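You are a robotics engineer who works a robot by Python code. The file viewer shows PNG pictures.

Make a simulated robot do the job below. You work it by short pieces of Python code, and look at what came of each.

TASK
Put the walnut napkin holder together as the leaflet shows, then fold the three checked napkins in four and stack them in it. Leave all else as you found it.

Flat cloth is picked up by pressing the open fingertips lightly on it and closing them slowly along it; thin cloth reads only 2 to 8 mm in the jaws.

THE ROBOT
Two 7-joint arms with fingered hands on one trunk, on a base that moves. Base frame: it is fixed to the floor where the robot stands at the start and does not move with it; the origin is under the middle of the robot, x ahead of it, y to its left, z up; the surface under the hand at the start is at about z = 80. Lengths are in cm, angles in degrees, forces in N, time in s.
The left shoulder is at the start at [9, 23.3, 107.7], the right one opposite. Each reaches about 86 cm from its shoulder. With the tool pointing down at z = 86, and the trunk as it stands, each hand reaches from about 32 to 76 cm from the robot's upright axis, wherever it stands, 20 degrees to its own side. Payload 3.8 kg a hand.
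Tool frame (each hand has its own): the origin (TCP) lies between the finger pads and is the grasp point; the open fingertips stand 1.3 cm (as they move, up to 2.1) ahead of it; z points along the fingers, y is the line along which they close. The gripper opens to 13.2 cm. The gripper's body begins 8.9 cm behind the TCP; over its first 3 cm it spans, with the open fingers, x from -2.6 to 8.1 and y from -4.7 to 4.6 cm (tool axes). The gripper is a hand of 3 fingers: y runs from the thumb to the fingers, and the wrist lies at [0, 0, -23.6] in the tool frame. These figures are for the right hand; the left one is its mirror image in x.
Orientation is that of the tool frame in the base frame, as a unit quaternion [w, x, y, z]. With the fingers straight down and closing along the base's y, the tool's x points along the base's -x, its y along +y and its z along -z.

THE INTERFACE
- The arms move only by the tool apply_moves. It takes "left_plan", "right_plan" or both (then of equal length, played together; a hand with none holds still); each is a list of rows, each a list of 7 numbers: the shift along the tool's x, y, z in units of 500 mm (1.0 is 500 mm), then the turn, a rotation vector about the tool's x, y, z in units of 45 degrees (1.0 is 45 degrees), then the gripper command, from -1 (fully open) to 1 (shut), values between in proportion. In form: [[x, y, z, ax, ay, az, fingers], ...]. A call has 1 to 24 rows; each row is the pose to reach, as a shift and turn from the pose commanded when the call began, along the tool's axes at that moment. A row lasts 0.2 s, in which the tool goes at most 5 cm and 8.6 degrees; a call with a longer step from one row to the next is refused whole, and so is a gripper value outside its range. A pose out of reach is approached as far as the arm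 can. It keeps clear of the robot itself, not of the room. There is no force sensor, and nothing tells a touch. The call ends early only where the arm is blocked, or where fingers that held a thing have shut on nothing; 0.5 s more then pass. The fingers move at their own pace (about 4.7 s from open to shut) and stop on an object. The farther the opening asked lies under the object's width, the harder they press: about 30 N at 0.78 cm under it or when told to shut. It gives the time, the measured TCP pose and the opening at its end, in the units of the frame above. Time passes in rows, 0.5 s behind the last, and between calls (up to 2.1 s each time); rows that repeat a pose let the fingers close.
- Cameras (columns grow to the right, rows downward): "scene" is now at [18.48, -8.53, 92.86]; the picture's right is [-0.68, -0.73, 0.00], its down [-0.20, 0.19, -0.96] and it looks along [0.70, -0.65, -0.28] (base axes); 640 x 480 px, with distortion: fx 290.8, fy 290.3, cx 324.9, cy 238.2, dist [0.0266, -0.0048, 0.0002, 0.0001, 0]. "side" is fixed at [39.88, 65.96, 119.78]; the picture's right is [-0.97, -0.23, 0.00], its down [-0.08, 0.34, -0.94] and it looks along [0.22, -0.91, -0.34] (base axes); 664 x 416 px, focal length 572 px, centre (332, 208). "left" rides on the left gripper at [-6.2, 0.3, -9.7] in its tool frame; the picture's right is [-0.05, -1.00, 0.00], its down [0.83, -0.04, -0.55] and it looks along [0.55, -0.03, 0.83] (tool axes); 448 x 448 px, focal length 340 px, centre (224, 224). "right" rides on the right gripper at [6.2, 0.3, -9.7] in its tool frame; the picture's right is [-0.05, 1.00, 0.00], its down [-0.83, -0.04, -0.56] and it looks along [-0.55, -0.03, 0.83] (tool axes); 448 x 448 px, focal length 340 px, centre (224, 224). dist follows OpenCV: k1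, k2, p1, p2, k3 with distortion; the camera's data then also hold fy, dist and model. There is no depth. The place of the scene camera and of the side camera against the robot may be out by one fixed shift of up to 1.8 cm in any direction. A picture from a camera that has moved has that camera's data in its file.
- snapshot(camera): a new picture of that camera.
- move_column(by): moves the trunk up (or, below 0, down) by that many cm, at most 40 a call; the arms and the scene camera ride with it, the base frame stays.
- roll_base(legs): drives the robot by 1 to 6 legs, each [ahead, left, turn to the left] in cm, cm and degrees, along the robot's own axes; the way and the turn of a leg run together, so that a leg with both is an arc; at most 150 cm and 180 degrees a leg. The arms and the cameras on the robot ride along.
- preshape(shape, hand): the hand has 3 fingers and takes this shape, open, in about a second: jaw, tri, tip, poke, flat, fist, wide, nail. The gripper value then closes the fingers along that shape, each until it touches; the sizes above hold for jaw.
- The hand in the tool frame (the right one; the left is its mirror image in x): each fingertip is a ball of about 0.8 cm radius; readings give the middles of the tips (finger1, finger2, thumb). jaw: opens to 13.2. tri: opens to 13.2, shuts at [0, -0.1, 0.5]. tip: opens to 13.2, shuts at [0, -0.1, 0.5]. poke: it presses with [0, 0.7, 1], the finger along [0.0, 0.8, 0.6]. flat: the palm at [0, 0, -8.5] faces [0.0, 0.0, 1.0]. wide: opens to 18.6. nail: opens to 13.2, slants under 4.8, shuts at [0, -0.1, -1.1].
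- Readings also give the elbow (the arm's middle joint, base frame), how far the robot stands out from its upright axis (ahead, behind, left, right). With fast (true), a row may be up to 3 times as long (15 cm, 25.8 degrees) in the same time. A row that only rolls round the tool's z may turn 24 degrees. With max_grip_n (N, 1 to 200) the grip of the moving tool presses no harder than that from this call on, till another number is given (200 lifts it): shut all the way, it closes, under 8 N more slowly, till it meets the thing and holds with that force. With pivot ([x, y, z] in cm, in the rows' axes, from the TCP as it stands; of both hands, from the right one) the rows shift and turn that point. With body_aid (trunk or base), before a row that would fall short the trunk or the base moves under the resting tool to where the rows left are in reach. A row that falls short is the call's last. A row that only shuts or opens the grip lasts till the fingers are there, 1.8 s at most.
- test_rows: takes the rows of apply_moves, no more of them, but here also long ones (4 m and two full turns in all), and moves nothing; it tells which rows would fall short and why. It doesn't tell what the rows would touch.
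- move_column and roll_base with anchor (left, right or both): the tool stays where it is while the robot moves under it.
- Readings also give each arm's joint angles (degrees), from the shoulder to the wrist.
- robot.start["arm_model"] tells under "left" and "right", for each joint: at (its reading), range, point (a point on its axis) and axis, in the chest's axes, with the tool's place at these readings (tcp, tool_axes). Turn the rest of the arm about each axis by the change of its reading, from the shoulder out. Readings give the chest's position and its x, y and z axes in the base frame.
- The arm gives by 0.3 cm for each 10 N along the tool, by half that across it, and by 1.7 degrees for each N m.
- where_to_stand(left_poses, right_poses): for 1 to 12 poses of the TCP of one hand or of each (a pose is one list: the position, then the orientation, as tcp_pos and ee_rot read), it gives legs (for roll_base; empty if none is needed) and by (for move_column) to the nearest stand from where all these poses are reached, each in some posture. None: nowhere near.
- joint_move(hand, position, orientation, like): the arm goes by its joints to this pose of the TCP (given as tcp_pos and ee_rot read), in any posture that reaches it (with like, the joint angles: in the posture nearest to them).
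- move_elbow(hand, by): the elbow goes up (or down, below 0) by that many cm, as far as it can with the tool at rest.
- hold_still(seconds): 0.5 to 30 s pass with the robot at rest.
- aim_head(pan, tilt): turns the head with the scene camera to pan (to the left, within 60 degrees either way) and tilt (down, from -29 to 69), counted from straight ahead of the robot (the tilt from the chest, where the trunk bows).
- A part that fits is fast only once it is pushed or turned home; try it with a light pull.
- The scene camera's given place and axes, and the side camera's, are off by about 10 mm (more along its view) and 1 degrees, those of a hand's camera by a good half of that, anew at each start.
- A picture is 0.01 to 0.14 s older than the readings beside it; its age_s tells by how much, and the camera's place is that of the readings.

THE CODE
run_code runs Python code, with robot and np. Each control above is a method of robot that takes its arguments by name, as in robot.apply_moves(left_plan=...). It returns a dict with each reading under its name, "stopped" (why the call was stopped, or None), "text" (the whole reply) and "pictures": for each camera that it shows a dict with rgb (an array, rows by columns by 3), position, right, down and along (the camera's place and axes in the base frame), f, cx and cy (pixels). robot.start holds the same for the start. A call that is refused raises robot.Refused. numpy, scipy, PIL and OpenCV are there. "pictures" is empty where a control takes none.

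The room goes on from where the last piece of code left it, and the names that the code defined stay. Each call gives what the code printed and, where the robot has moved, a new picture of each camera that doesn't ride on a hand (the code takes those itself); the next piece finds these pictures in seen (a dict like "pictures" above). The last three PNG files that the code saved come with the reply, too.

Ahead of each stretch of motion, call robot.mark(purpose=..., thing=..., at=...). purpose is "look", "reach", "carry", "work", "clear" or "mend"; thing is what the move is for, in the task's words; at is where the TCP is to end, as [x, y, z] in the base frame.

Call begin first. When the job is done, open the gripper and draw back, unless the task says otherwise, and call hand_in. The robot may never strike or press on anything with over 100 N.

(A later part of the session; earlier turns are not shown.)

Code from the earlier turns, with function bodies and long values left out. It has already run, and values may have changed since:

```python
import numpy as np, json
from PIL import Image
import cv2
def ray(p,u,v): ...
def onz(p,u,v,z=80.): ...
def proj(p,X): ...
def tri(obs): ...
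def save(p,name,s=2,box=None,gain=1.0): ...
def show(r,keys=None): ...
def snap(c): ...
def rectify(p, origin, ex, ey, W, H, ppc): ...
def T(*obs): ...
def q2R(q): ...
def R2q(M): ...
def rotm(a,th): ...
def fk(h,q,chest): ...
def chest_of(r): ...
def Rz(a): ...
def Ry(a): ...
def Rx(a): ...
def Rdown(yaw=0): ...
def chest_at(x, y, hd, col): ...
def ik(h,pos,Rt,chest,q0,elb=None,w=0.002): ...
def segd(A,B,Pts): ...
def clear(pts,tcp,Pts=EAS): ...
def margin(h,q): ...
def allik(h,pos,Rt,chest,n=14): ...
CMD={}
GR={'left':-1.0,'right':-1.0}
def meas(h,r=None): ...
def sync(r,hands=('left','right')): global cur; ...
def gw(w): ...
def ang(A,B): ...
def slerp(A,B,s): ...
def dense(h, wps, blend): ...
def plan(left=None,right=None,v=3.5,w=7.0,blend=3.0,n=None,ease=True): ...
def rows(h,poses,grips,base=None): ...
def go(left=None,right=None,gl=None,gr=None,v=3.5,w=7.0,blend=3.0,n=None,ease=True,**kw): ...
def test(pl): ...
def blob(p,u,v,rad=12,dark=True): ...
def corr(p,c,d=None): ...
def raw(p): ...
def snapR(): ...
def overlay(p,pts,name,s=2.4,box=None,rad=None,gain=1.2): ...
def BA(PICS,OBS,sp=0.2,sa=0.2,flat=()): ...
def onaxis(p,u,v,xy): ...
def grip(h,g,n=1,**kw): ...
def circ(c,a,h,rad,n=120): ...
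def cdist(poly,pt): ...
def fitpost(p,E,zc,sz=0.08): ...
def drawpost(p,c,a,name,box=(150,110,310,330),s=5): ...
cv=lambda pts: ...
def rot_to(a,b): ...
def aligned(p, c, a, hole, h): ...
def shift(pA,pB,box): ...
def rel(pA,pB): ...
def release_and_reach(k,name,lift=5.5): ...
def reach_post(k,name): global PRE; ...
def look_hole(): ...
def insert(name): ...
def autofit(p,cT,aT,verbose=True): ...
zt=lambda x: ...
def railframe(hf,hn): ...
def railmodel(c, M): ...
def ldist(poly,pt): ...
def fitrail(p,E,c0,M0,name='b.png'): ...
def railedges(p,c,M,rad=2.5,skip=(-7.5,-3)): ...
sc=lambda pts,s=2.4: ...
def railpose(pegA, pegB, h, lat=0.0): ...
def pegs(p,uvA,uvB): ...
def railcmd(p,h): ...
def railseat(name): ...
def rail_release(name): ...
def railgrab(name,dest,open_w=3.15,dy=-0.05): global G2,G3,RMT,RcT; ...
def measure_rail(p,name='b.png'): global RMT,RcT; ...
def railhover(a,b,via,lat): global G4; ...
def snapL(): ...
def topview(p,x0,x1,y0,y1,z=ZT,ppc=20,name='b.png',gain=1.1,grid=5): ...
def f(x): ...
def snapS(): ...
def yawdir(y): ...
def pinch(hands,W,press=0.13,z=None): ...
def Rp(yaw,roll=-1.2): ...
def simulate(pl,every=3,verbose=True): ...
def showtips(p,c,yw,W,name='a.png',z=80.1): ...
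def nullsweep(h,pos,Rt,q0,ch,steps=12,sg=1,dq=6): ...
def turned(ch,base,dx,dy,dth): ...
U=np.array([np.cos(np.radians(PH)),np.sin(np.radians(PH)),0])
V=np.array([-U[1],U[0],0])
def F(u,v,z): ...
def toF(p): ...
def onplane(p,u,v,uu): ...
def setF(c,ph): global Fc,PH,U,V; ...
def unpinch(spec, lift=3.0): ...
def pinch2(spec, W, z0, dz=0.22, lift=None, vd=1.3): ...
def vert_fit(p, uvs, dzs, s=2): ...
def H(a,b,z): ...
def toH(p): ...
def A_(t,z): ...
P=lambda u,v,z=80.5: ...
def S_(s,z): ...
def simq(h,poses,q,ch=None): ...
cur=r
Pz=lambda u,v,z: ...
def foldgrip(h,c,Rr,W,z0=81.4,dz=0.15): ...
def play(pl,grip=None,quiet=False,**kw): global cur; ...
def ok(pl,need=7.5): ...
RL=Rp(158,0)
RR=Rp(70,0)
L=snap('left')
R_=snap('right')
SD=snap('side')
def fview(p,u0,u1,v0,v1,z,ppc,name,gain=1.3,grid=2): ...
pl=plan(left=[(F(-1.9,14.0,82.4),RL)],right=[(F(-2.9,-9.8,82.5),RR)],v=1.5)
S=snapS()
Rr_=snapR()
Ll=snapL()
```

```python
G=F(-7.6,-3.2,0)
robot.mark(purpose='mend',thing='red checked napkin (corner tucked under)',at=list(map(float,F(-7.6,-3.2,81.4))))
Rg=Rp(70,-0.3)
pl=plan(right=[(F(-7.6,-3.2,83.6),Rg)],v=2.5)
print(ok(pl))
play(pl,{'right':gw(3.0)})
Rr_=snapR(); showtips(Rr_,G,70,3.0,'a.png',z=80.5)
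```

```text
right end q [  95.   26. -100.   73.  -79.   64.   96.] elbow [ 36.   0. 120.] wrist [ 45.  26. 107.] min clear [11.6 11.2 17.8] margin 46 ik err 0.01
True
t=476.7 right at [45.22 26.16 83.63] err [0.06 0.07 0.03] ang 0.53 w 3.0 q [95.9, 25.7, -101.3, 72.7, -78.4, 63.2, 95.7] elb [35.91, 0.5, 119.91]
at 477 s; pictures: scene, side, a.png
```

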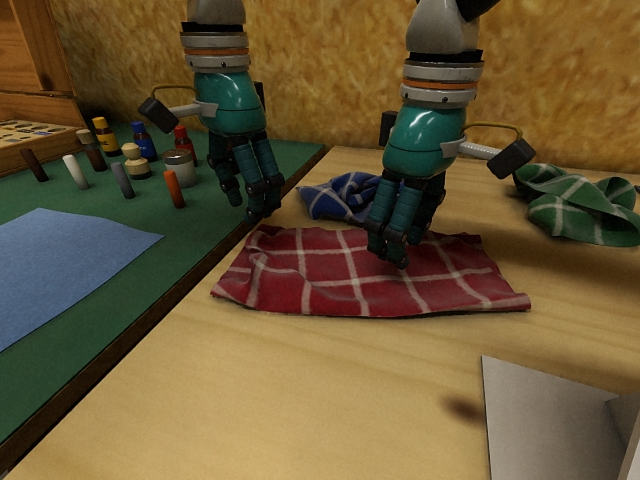

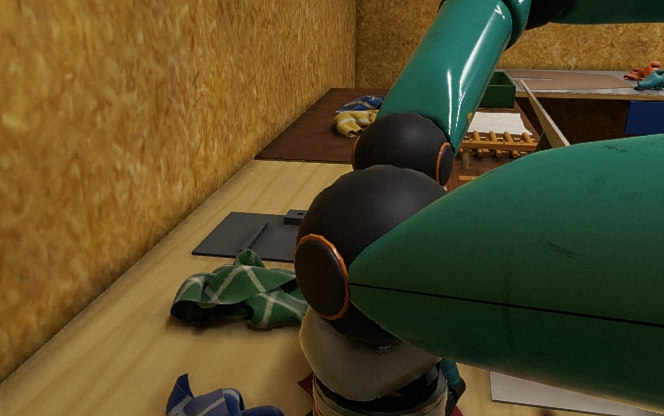

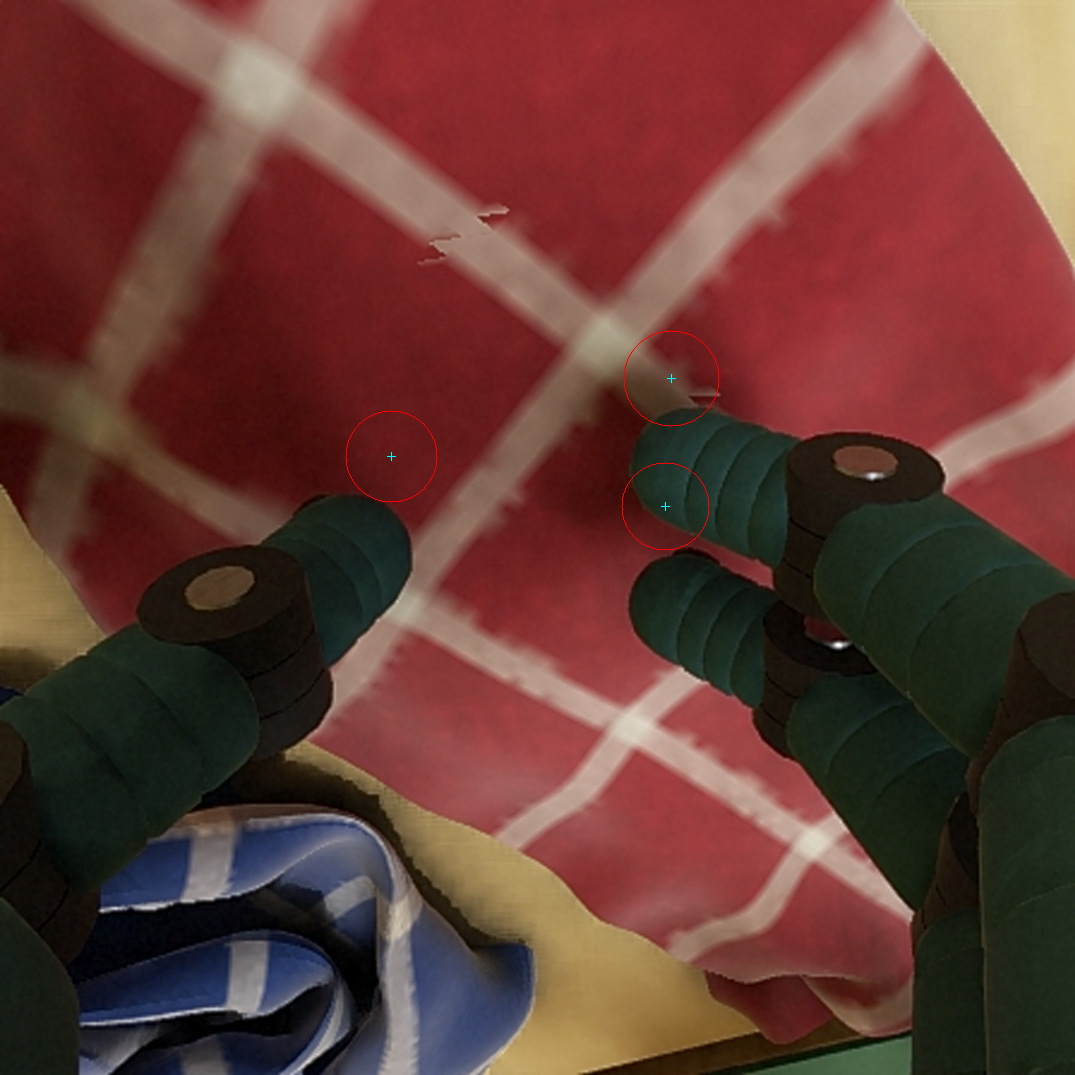

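```python
r=pinch2({'right':(G,Rg)},3.0,{'right':81.42})
go(right=[(F(-8.4,-2.0,83.5),Rg),(F(-10.0,1.0,85.6),Rg)],v=1.6)
S=snapS(); Rr_=snapR()
save(S,'a.png',3,box=(180,180,580,340),gain=1.2); save(Rr_,'b.png',2,gain=1.3)
```

```text
t=480.3 right at [45.25 26.12 81.49] err [0.09 0.03 0.29] ang 0.52 w 0.0 q [93.8, 24.2, -102.0, 70.4, -79.4, 61.9, 95.0] elb [35.79, 0.9, 118.49]
right [[1.22, 0.2, 0.54], [-1.22, 0.28, 0.45], [-0.01, -0.24, 0.27]]
STOPPED/SHORT: stopped in row 1 (right hand): the held thing left the tool; the commanded pose is now the measured one ['right']
t: 481.0
left_tcp_pos: [43.61, 45.64, 85.38]
left_ee_rot: [0.001, 0.982, -0.19, -0.001]
left_gripper_width: 3.45
left_shape: tip
left_fingertips: [[-1.12, 2.48, 0.59], [1.25, 2.56, 0.48], [0.01, -2.59, 0.46]]
left_joint angles: [84.1, 47.1, -86.6, 80.0, -88.6, 72.5, 105.3]
left_elbow: [19.21, 60.5, 117.92]
right_tcp_pos: [44.92, 26.3, 81.77]
right_ee_rot: [0.001, -0.574, 0.819, 0.005]
right_gripper_width: 0.0
right_shape: jaw
right_fingertips: [[1.16, -0.23, 0.28], [-1.24, -0.24, 0.27], [-0.04, 0.26, 0.1]]
right_joint angles: [94.3, 24.3, -102.0, 71.5, -79.5, 61.9, 95.9]
right_elbow: [35.79, 0.91, 118.7]
right joints allow a turn about the tool's z of: [80.0, -270.0]
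trunk travel left (down, up): [-48.4, -0.2]
robot x, y, heading: [-2.89, 17.11, 12.4]
stands out: [57.0, 28.0, 45.0, 32.0]
chest position: [-5.19, 16.57, 118.52]
chest axes: [[0.9702, 0.217, -0.1079], [-0.2183, 0.9759, 0.0], [0.1053, 0.0236, 0.9942]]
head pan, tilt: [10.0, 36.1]
stopped in row 1 (right hand): the held thing left the tool; the commanded pose is now the measured one
Traceback (most recent call last):
  File "code150", line 3, in <module>
    go(right=[(F(-8.4,-2.0,83.5),Rg),(F(-10.0,1.0,85.6),Rg)],v=1.6)
    ~~^^^^^^^^^^^^^^^^^^^^^^^^^^^^^^^^^^^^^^^^^^^^^^^^^^^^^^^^^^^^^
  File "code9", line 66, in go
    return play(plan(left,right,v,w,blend,n,ease),g,**kw)
  File "code131", line 14, in play
    print('STOPPED/SHORT:',r['stopped'],bad); print(r['text']); sync(r,tuple(pl)); raise RuntimeError('move ended short')
                                                                                   ^^^^^^^^^^^^^^^^^^^^^^^^^^^^^^^^^^^^^^
RuntimeError: move ended short
at 481 s; pictures: scene, side
```

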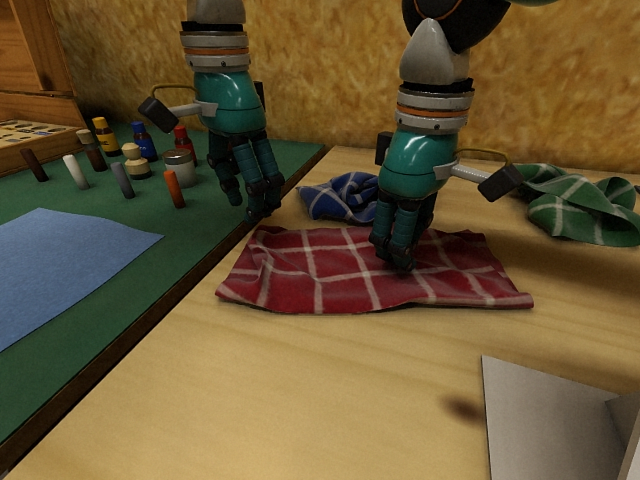

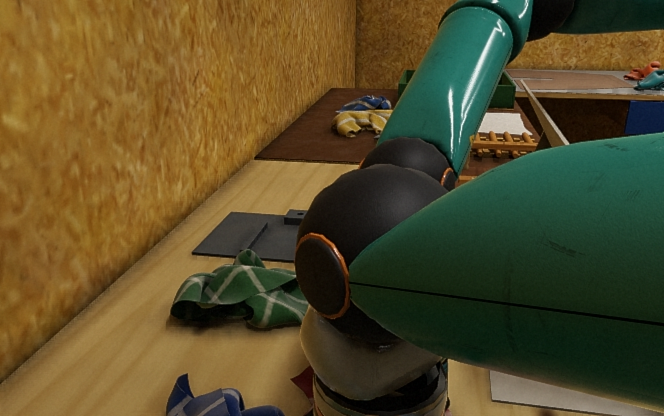

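```python
S=snapS(); Rr_=snapR(); Ll=snapL()
save(S,'a.png',3,box=(180,180,580,340),gain=1.2)
Image.fromarray(np.hstack([Ll['rgb'],Rr_['rgb']])).resize((1792,896),Image.LANCZOS).save('c.png')
fview(S,-20,6,-20,22,80.4,26,'b.png')
```

```text
at 482 s; pictures: a.png, c.png, b.png
```

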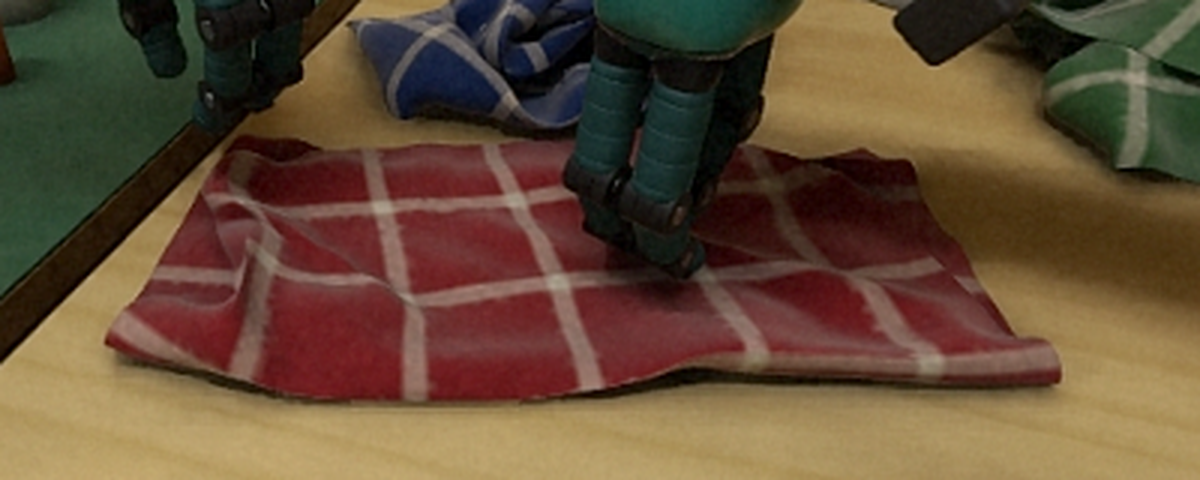

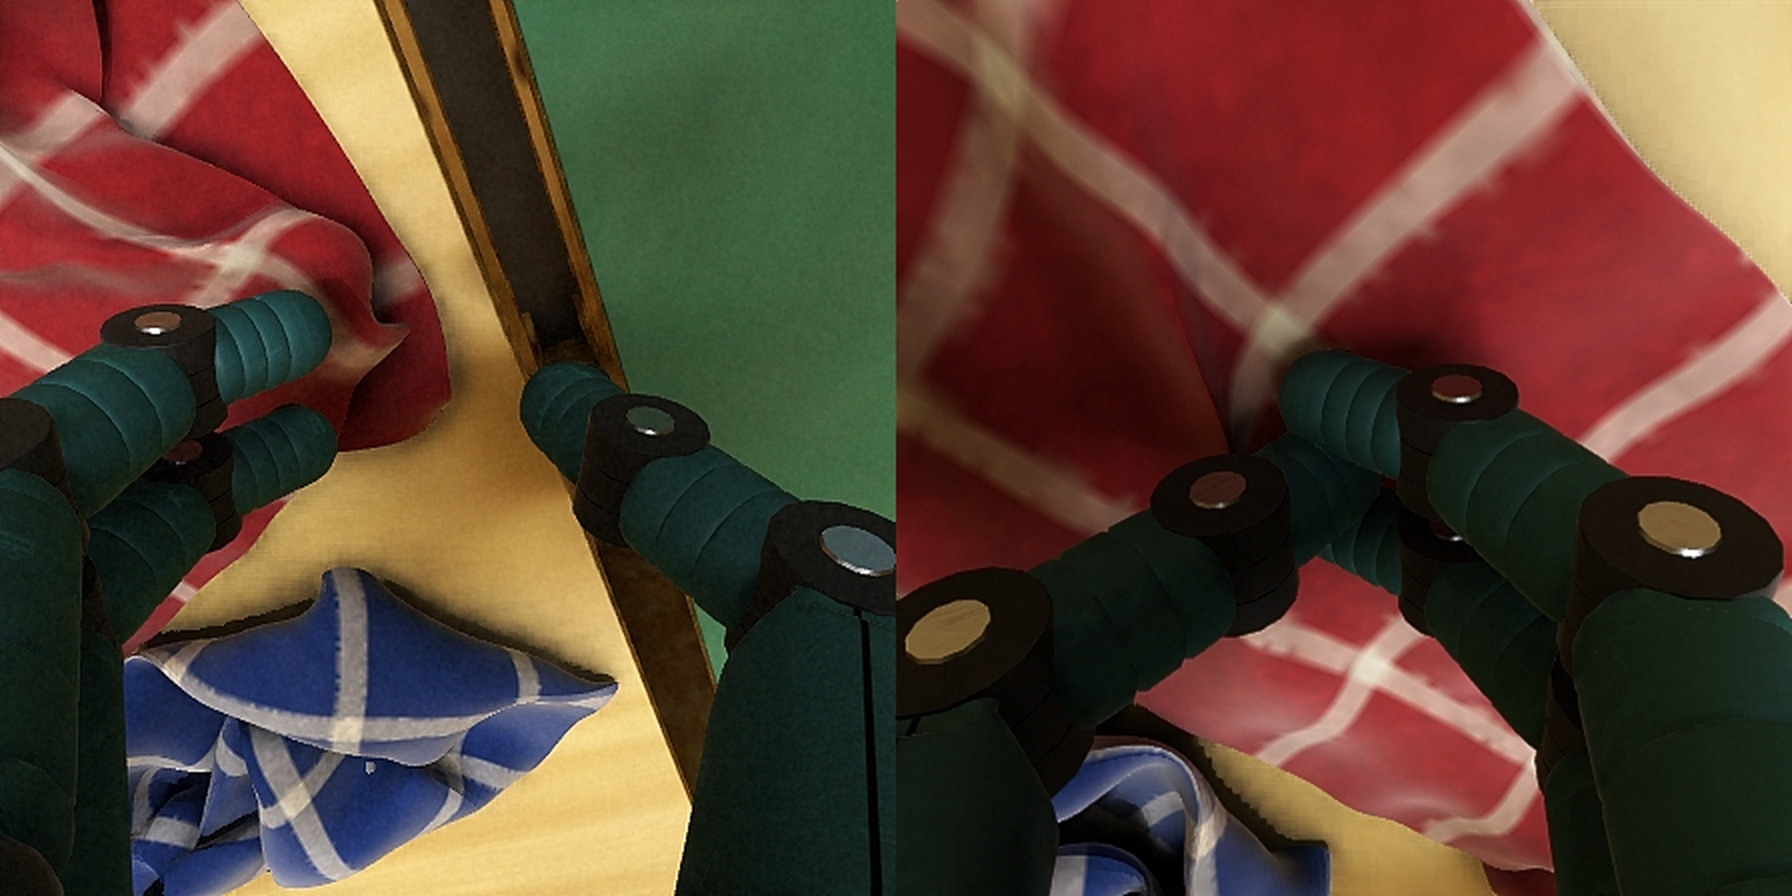

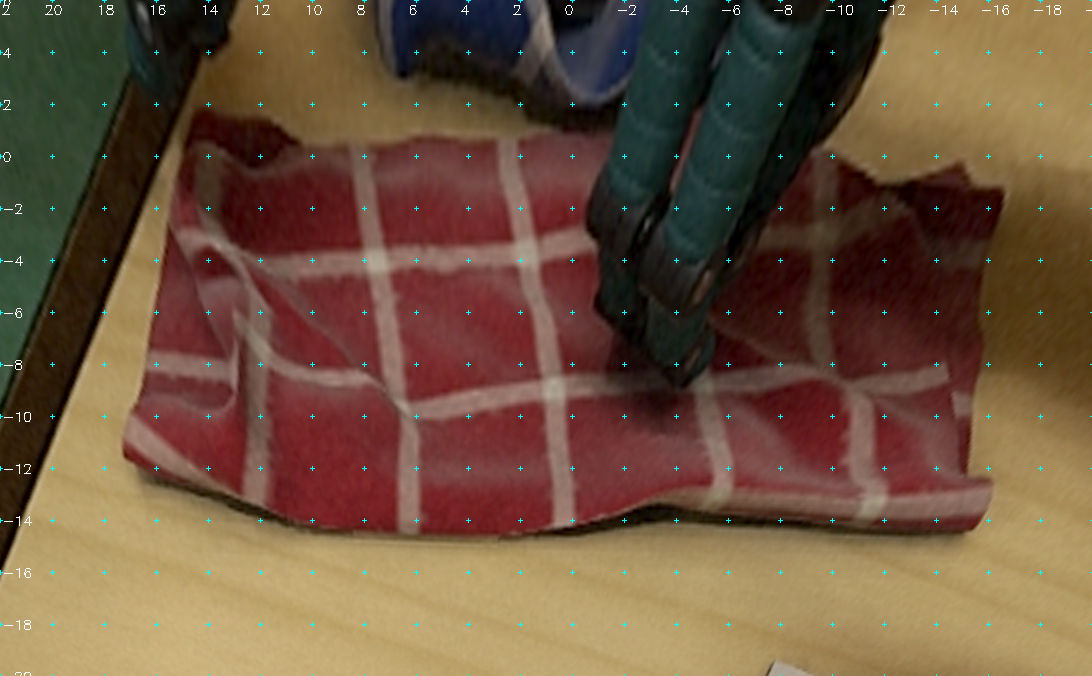

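```python
robot.mark(purpose='mend',thing='red checked napkin (corner tucked under)',at=list(map(float,F(-10,3,81.3))))
print(toF(CMD['right'][0]))
Rg=Rp(70,0)
go(right=[(F(-7.8,-2.8,81.2),Rg),(F(-9.6,2.2,81.2),Rg)],gr=gw(0.0),v=1.2,blend=0.2)
S=snapS(); Rr_=snapR()
save(S,'a.png',3,box=(180,180,580,340),gain=1.3); save(Rr_,'b.png',2,gain=1.3)
fview(S,-20,6,-20,22,80.4,26,'c.png')
```

```text
[-7.7 -2.9 81.8]
t=483.8 right at [41.3  30.21 82.03] err [0.23 0.07 0.83] ang 0.77 w 0.0 q [96.4, 19.0, -102.2, 73.1, -81.1, 62.0, 103.8] elb [35.0, 4.1, 119.11]
at 484 s; pictures: scene, side, a.png, b.png, c.png
```

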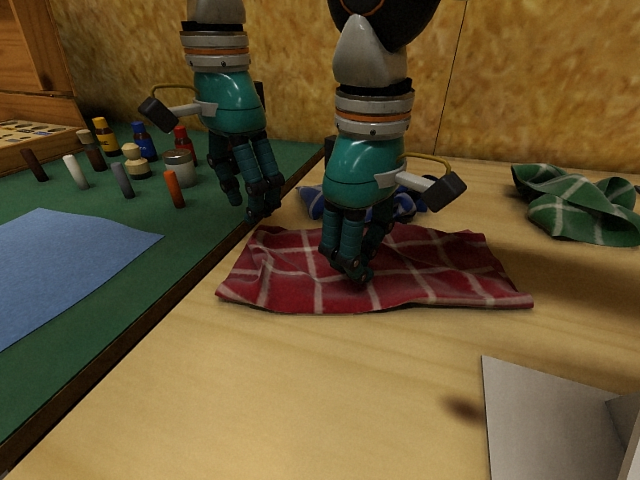

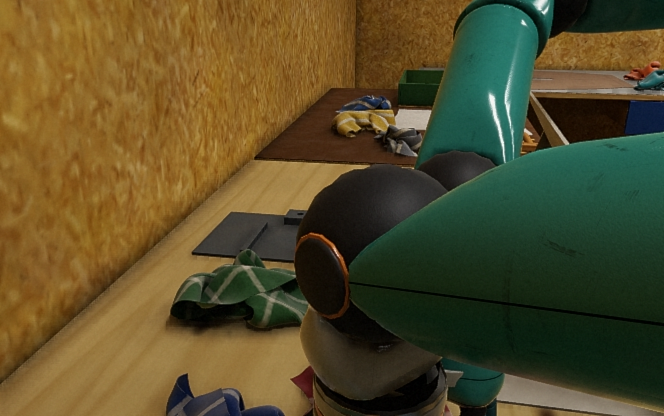

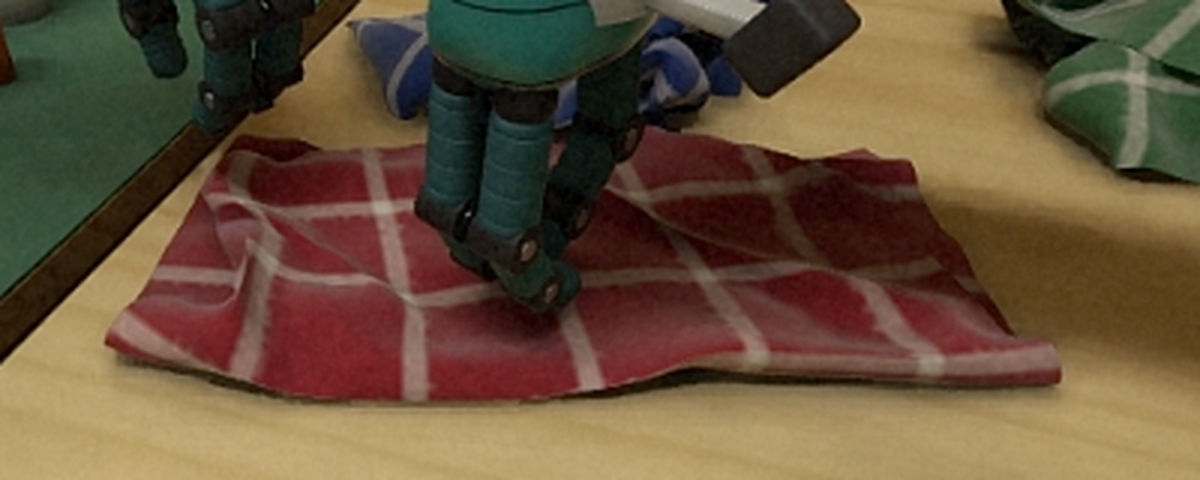

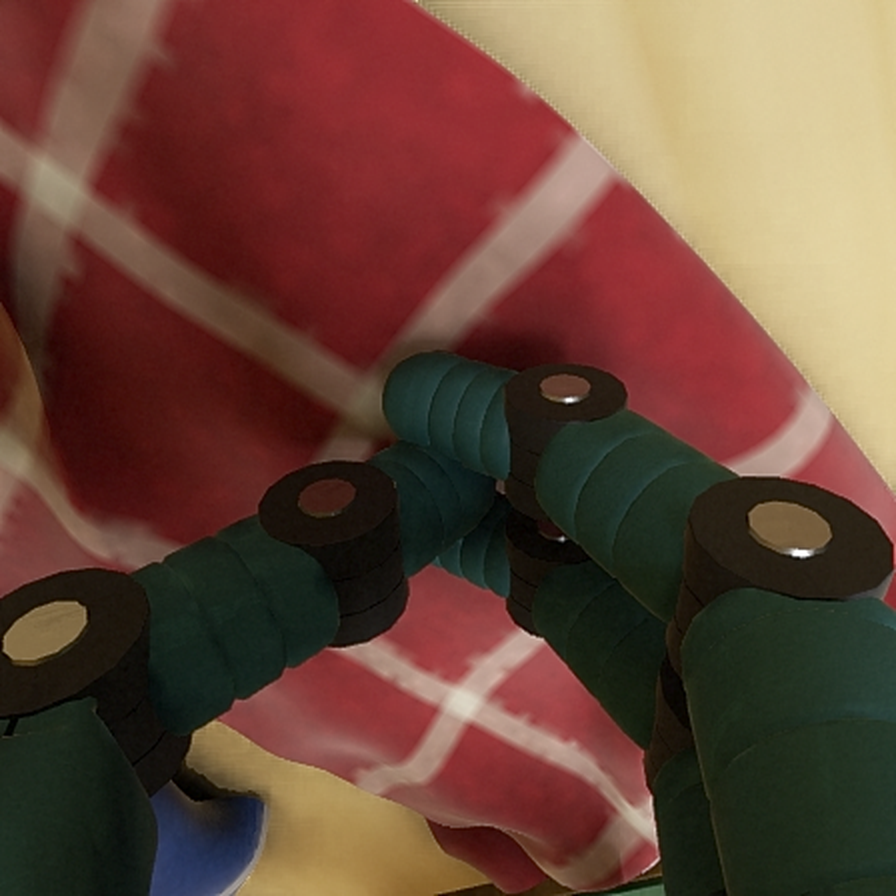

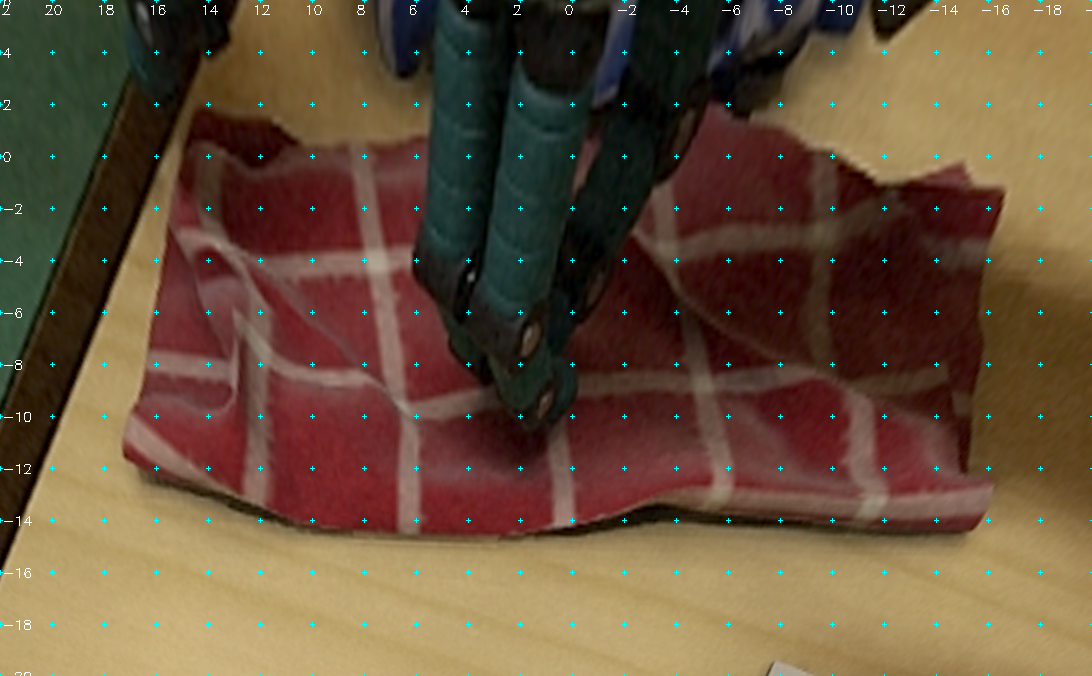

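```python
print(cur['text'])
s=robot.snapshot(camera='right'); print(s['text'])
print(robot.test_rows(right_plan=[[0,0,0.0,0,0,0,1],[0,0,0.02,0,0,0,1]])['text'])
Rr_=snapR(); fview(Rr_,-18,2,-8,14,80.4,40,'a.png',grid=1)
```

```text
t: 483.8
left_tcp_pos: [43.61, 45.63, 85.38]
left_ee_rot: [0.001, 0.982, -0.19, -0.001]
left_gripper_width: 3.45
left_shape: tip
left_fingertips: [[-1.12, 2.48, 0.59], [1.25, 2.56, 0.48], [0.01, -2.59, 0.46]]
left_joint angles: [84.1, 47.1, -86.6, 80.0, -88.6, 72.5, 105.3]
left_elbow: [19.21, 60.5, 117.92]
right_tcp_pos: [41.3, 30.21, 82.03]
right_ee_rot: [0.006, -0.574, 0.819, -0.003]
right_gripper_width: 0.0
right_shape: jaw
right_fingertips: [[1.22, 0.18, 0.25], [-1.2, 0.16, 0.35], [-0.06, 0.09, -0.3]]
right_joint angles: [96.4, 19.0, -102.2, 73.1, -81.1, 62.0, 103.8]
right_elbow: [35.0, 4.1, 119.11]
right joints allow a turn about the tool's z of: [70.0, -270.0]
trunk travel left (down, up): [-48.4, -0.2]
robot x, y, heading: [-2.89, 17.11, 12.4]
stands out: [57.0, 28.0, 45.0, 30.0]
chest position: [-5.19, 16.57, 118.52]
chest axes: [[0.9702, 0.217, -0.1078], [-0.2183, 0.9759, 0.0], [0.1052, 0.0235, 0.9942]]
head pan, tilt: [10.0, 36.1]
taken
every row is in reach
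right fingertips at the last pose, as now bent (base frame): [[40.6, 29.0, 80.7], [41.4, 31.3, 80.7], [41.0, 30.1, 81.2]]
at 484 s; pictures: scene, side, a.png
```

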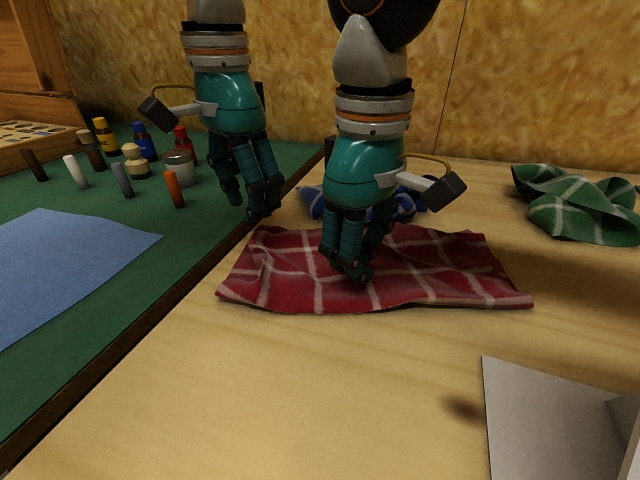

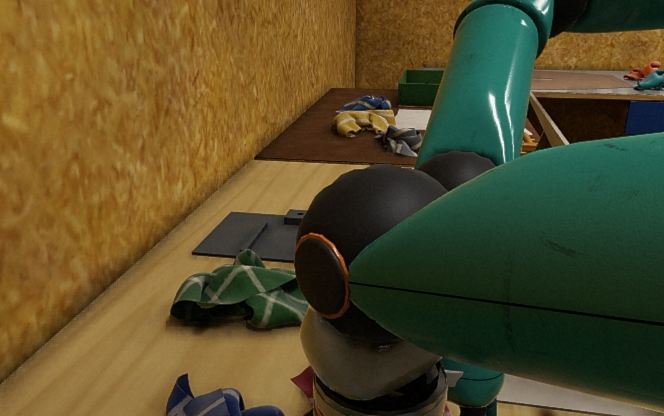

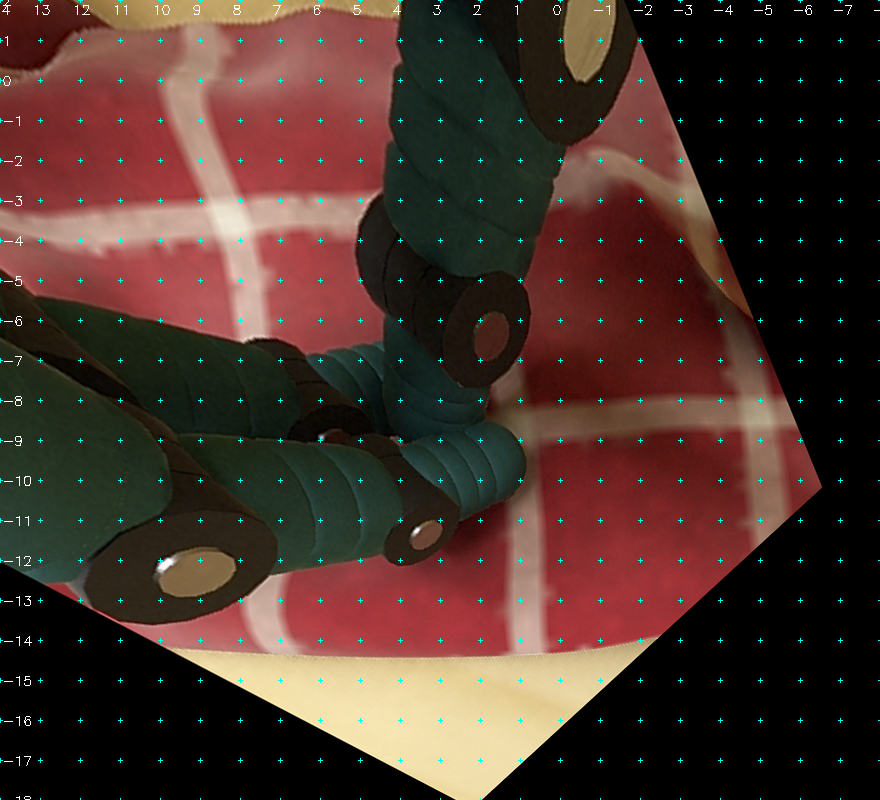

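```python
def resync(h):
    # ask the robot where its commanded pose is (through the fingertips of a null row)
    import re,ast
    t=robot.test_rows(**{h+'_plan':[[0,0,0,0,0,0,GR[h]]]})['text']
    tips=np.array(ast.literal_eval(re.search(h+r" fingertips at the last pose.*?: (\[\[.*?\]\])",t).group(1)))
    p,Rr=meas(h); loc=np.array(cur[h+'_fingertips'])
    pc=(tips-loc@Rr.T).mean(0); return pc
print(resync('right'),meas('right')[0],resync('left'),CMD['left'][0])
sync(cur,('right',))
G=F(-6.2,-4.0,0); Rg=Rp(70,-0.8)
robot.mark(purpose='mend',thing='red checked napkin (corner tucked under)',at=list(map(float,F(-6.2,-4,81.3))))
pl=plan(right=[(F(-8.8,0.5,84.4),Rg),(F(-6.2,-4.0,84.4),Rg)],v=1.5)
N=len(pl['right']); play(pl,{'right':gw(4.2)})
Rr_=snapR(); showtips(Rr_,G,70,4.2,'a.png',z=80.5); fview(Rr_,-16,6,-20,4,80.4,36,'b.png')
```

```text
[41.13 30.07 81.97] [41.3  30.21 82.03] [43.6  45.71 85.44] [43.69 45.62 85.35]
t=485.7 right at [46.74 25.91 84.4 ] err [-0.03 -0.04  0.  ] ang 0.25 w 4.22 q [95.6, 25.4, -100.0, 68.7, -77.3, 65.6, 92.0] elb [35.9, 0.71, 119.79]
at 486 s; pictures: scene, side, a.png, b.png
```

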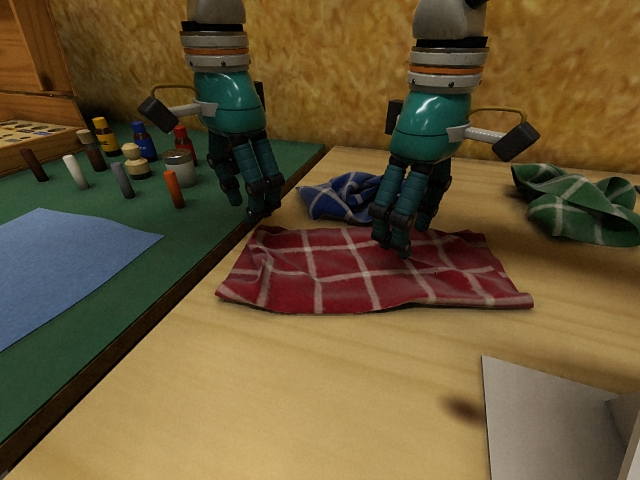

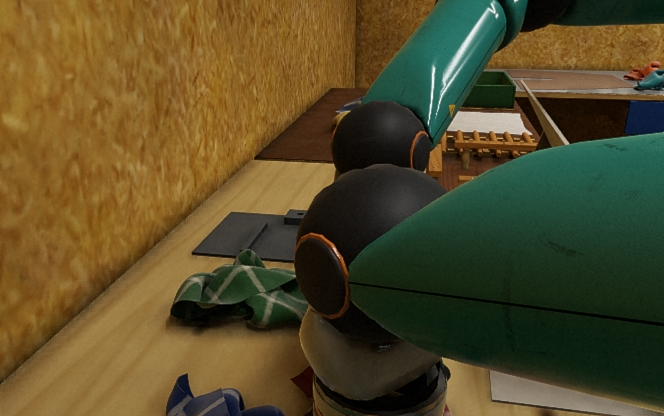

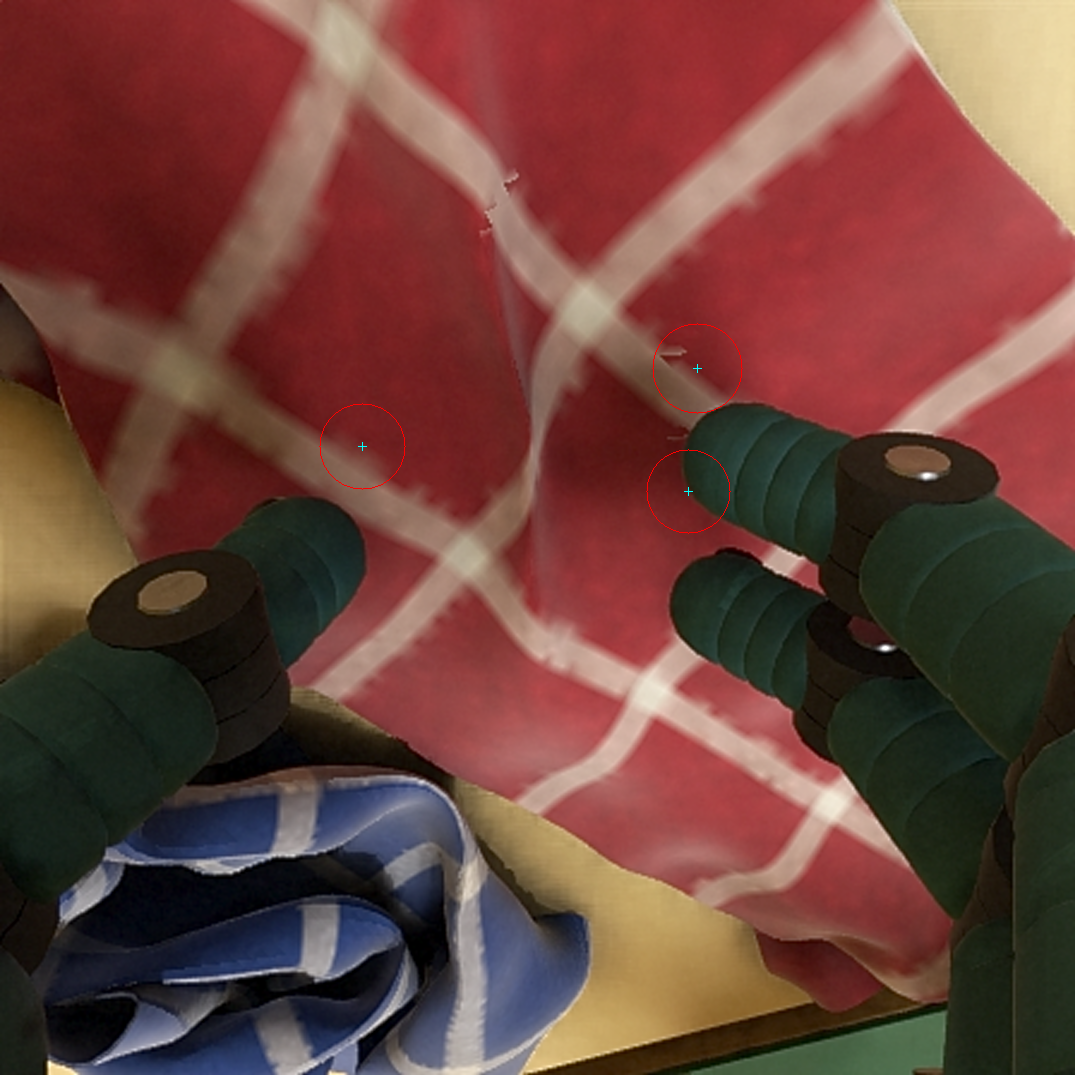

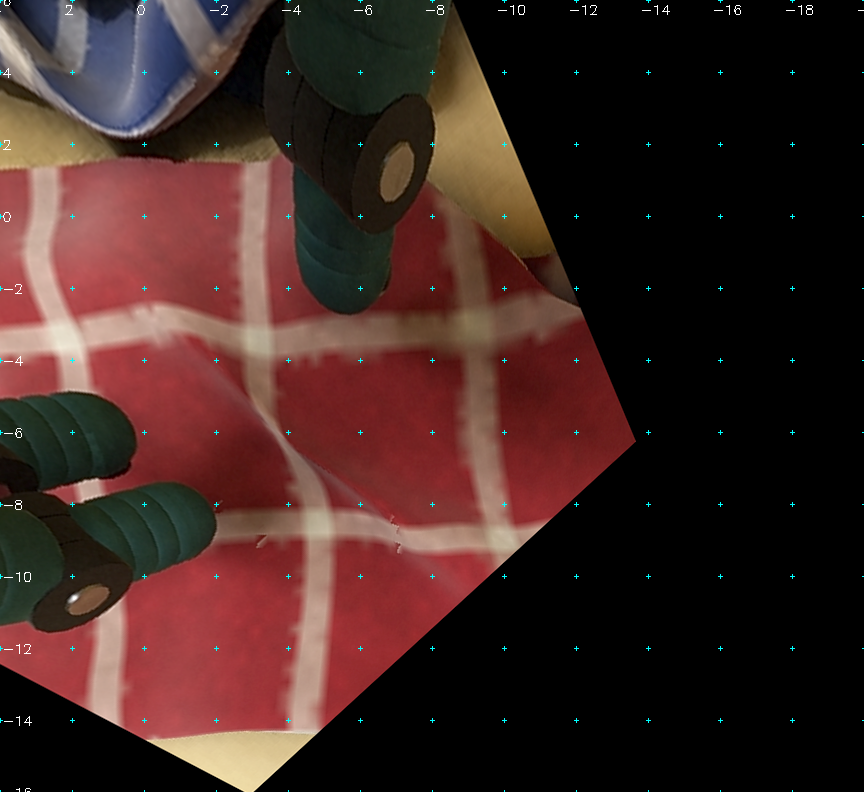

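```python
G=F(-5.4,-2.9,0)
go(right=[(F(-5.4,-2.9,82.8),Rg)],gr=gw(3.2),v=1.3,quiet=True)
r=pinch2({'right':(G,Rg)},3.2,{'right':81.22})
Rr_=snapR(); save(Rr_,'b.png',2,gain=1.3)
```

```text
t=489.7 right at [47.03 27.34 81.28] err [-0.    0.05  0.28] ang 0.41 w 0.6 q [92.4, 20.5, -100.1, 61.3, -77.5, 64.4, 89.1] elb [35.31, 2.62, 117.09]
right [[1.24, 0.63, 0.34], [-1.17, 0.66, 0.28], [-0.02, -0.45, 0.12]]
at 490 s; pictures: scene, side, b.png
```

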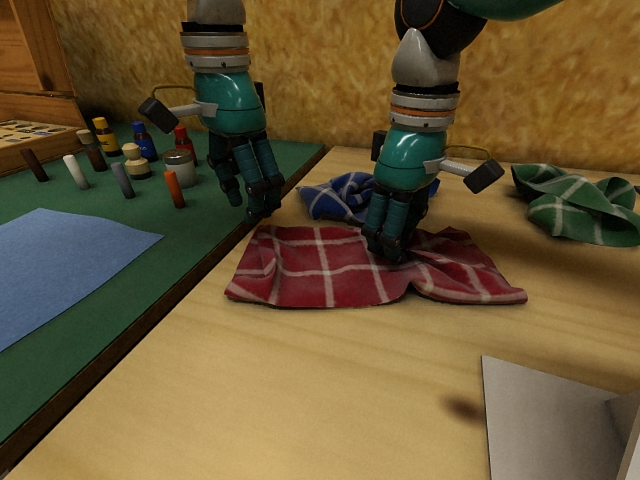

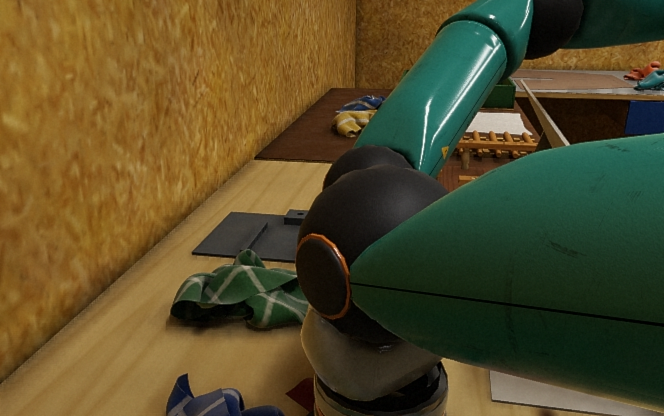

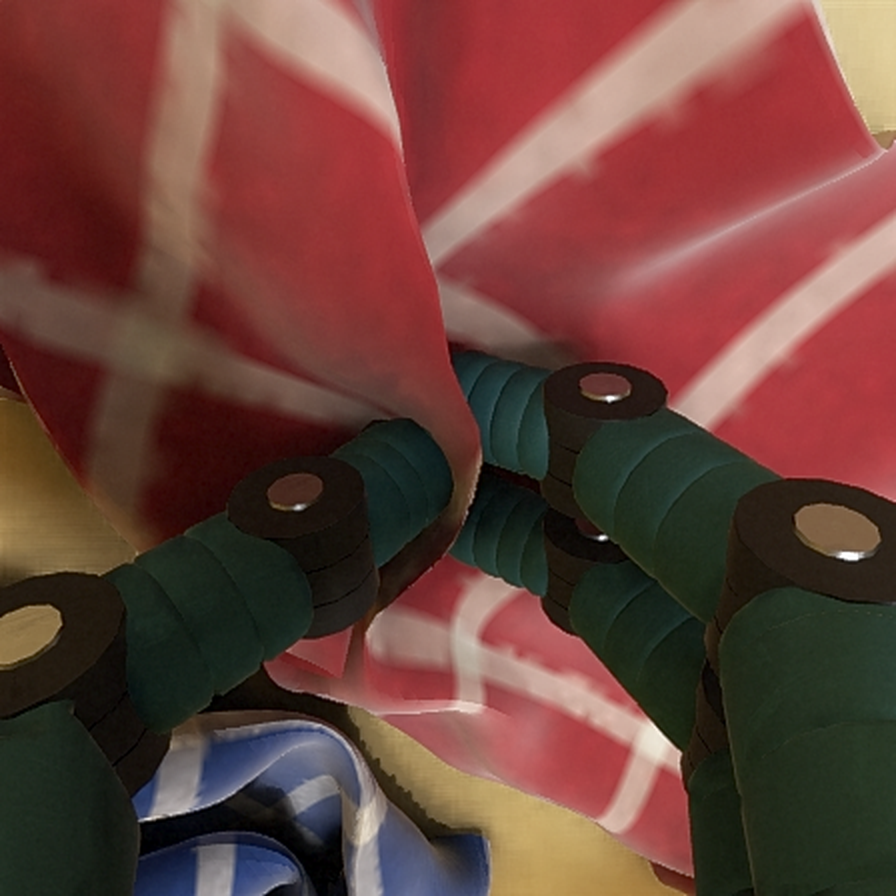

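```python
go(right=[(F(-5.6,-2.6,83.5),Rg),(F(-7.2,-0.5,87.2),Rg)],v=1.6)
S=snapS(); Rr_=snapR()
save(S,'a.png',3,box=(180,160,580,340),gain=1.3); save(Rr_,'b.png',2,gain=1.3)
```

```text
t=491.3 right at [44.41 28.7  87.21] err [ 0.02 -0.    0.01] ang 0.28 w 0.57 q [98.9, 23.8, -98.3, 71.3, -76.2, 67.6, 96.4] elb [35.48, 2.09, 121.4]
at 492 s; pictures: scene, side, a.png, b.png
```

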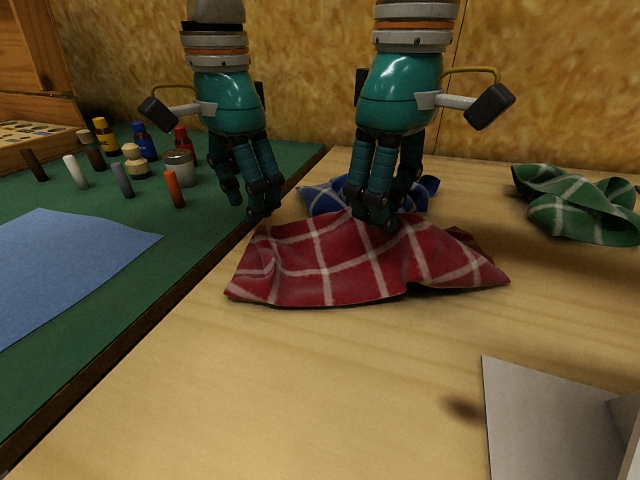

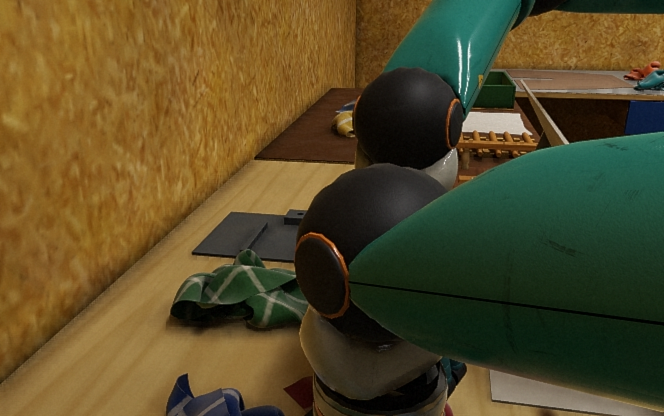

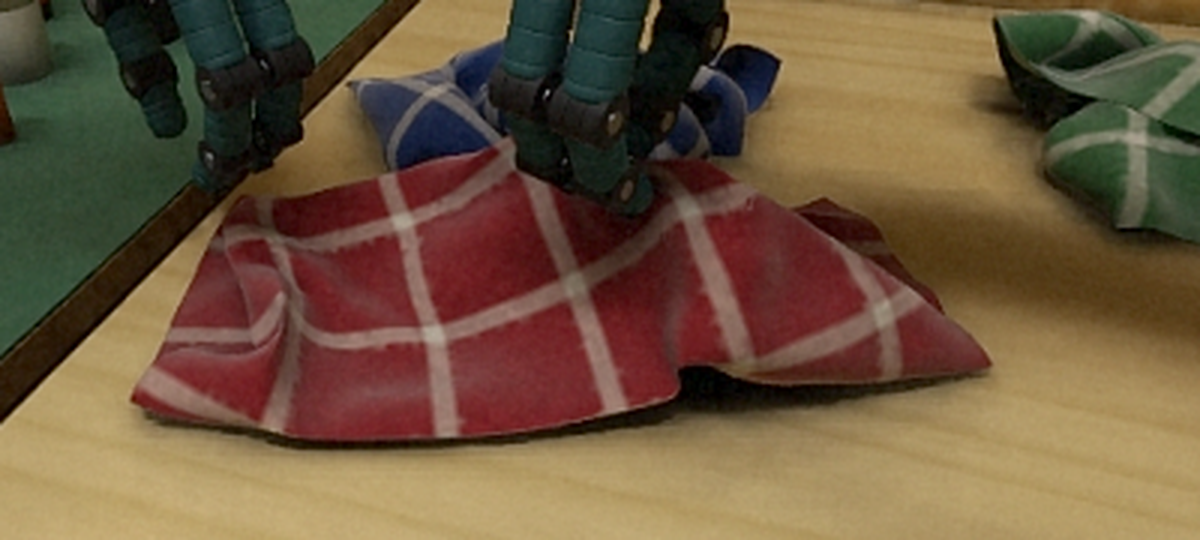

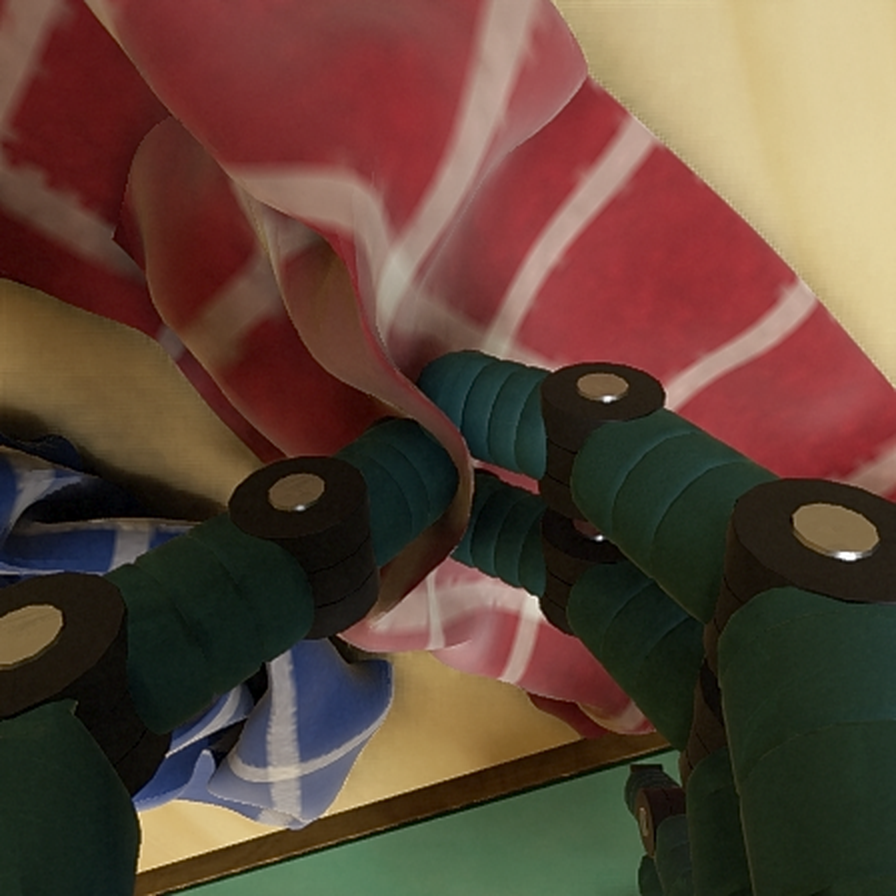

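```python
go(right=[(F(-8.0,1.6,87.4),Rg),(F(-8.6,3.2,84.0),Rg)],v=1.6,blend=1.5)
S=snapS(); Rr_=snapR()
save(S,'a.png',3,box=(180,160,580,340),gain=1.3); save(Rr_,'b.png',2,gain=1.3)
```

```text
t=495.7 right at [41.57 31.44 84.01] err [ 0.02 -0.03  0.01] ang 0.28 w 0.55 q [97.2, 18.2, -99.5, 69.8, -78.2, 65.1, 100.7] elb [34.8, 4.7, 119.5]
at 496 s; pictures: scene, side, a.png, b.png
```

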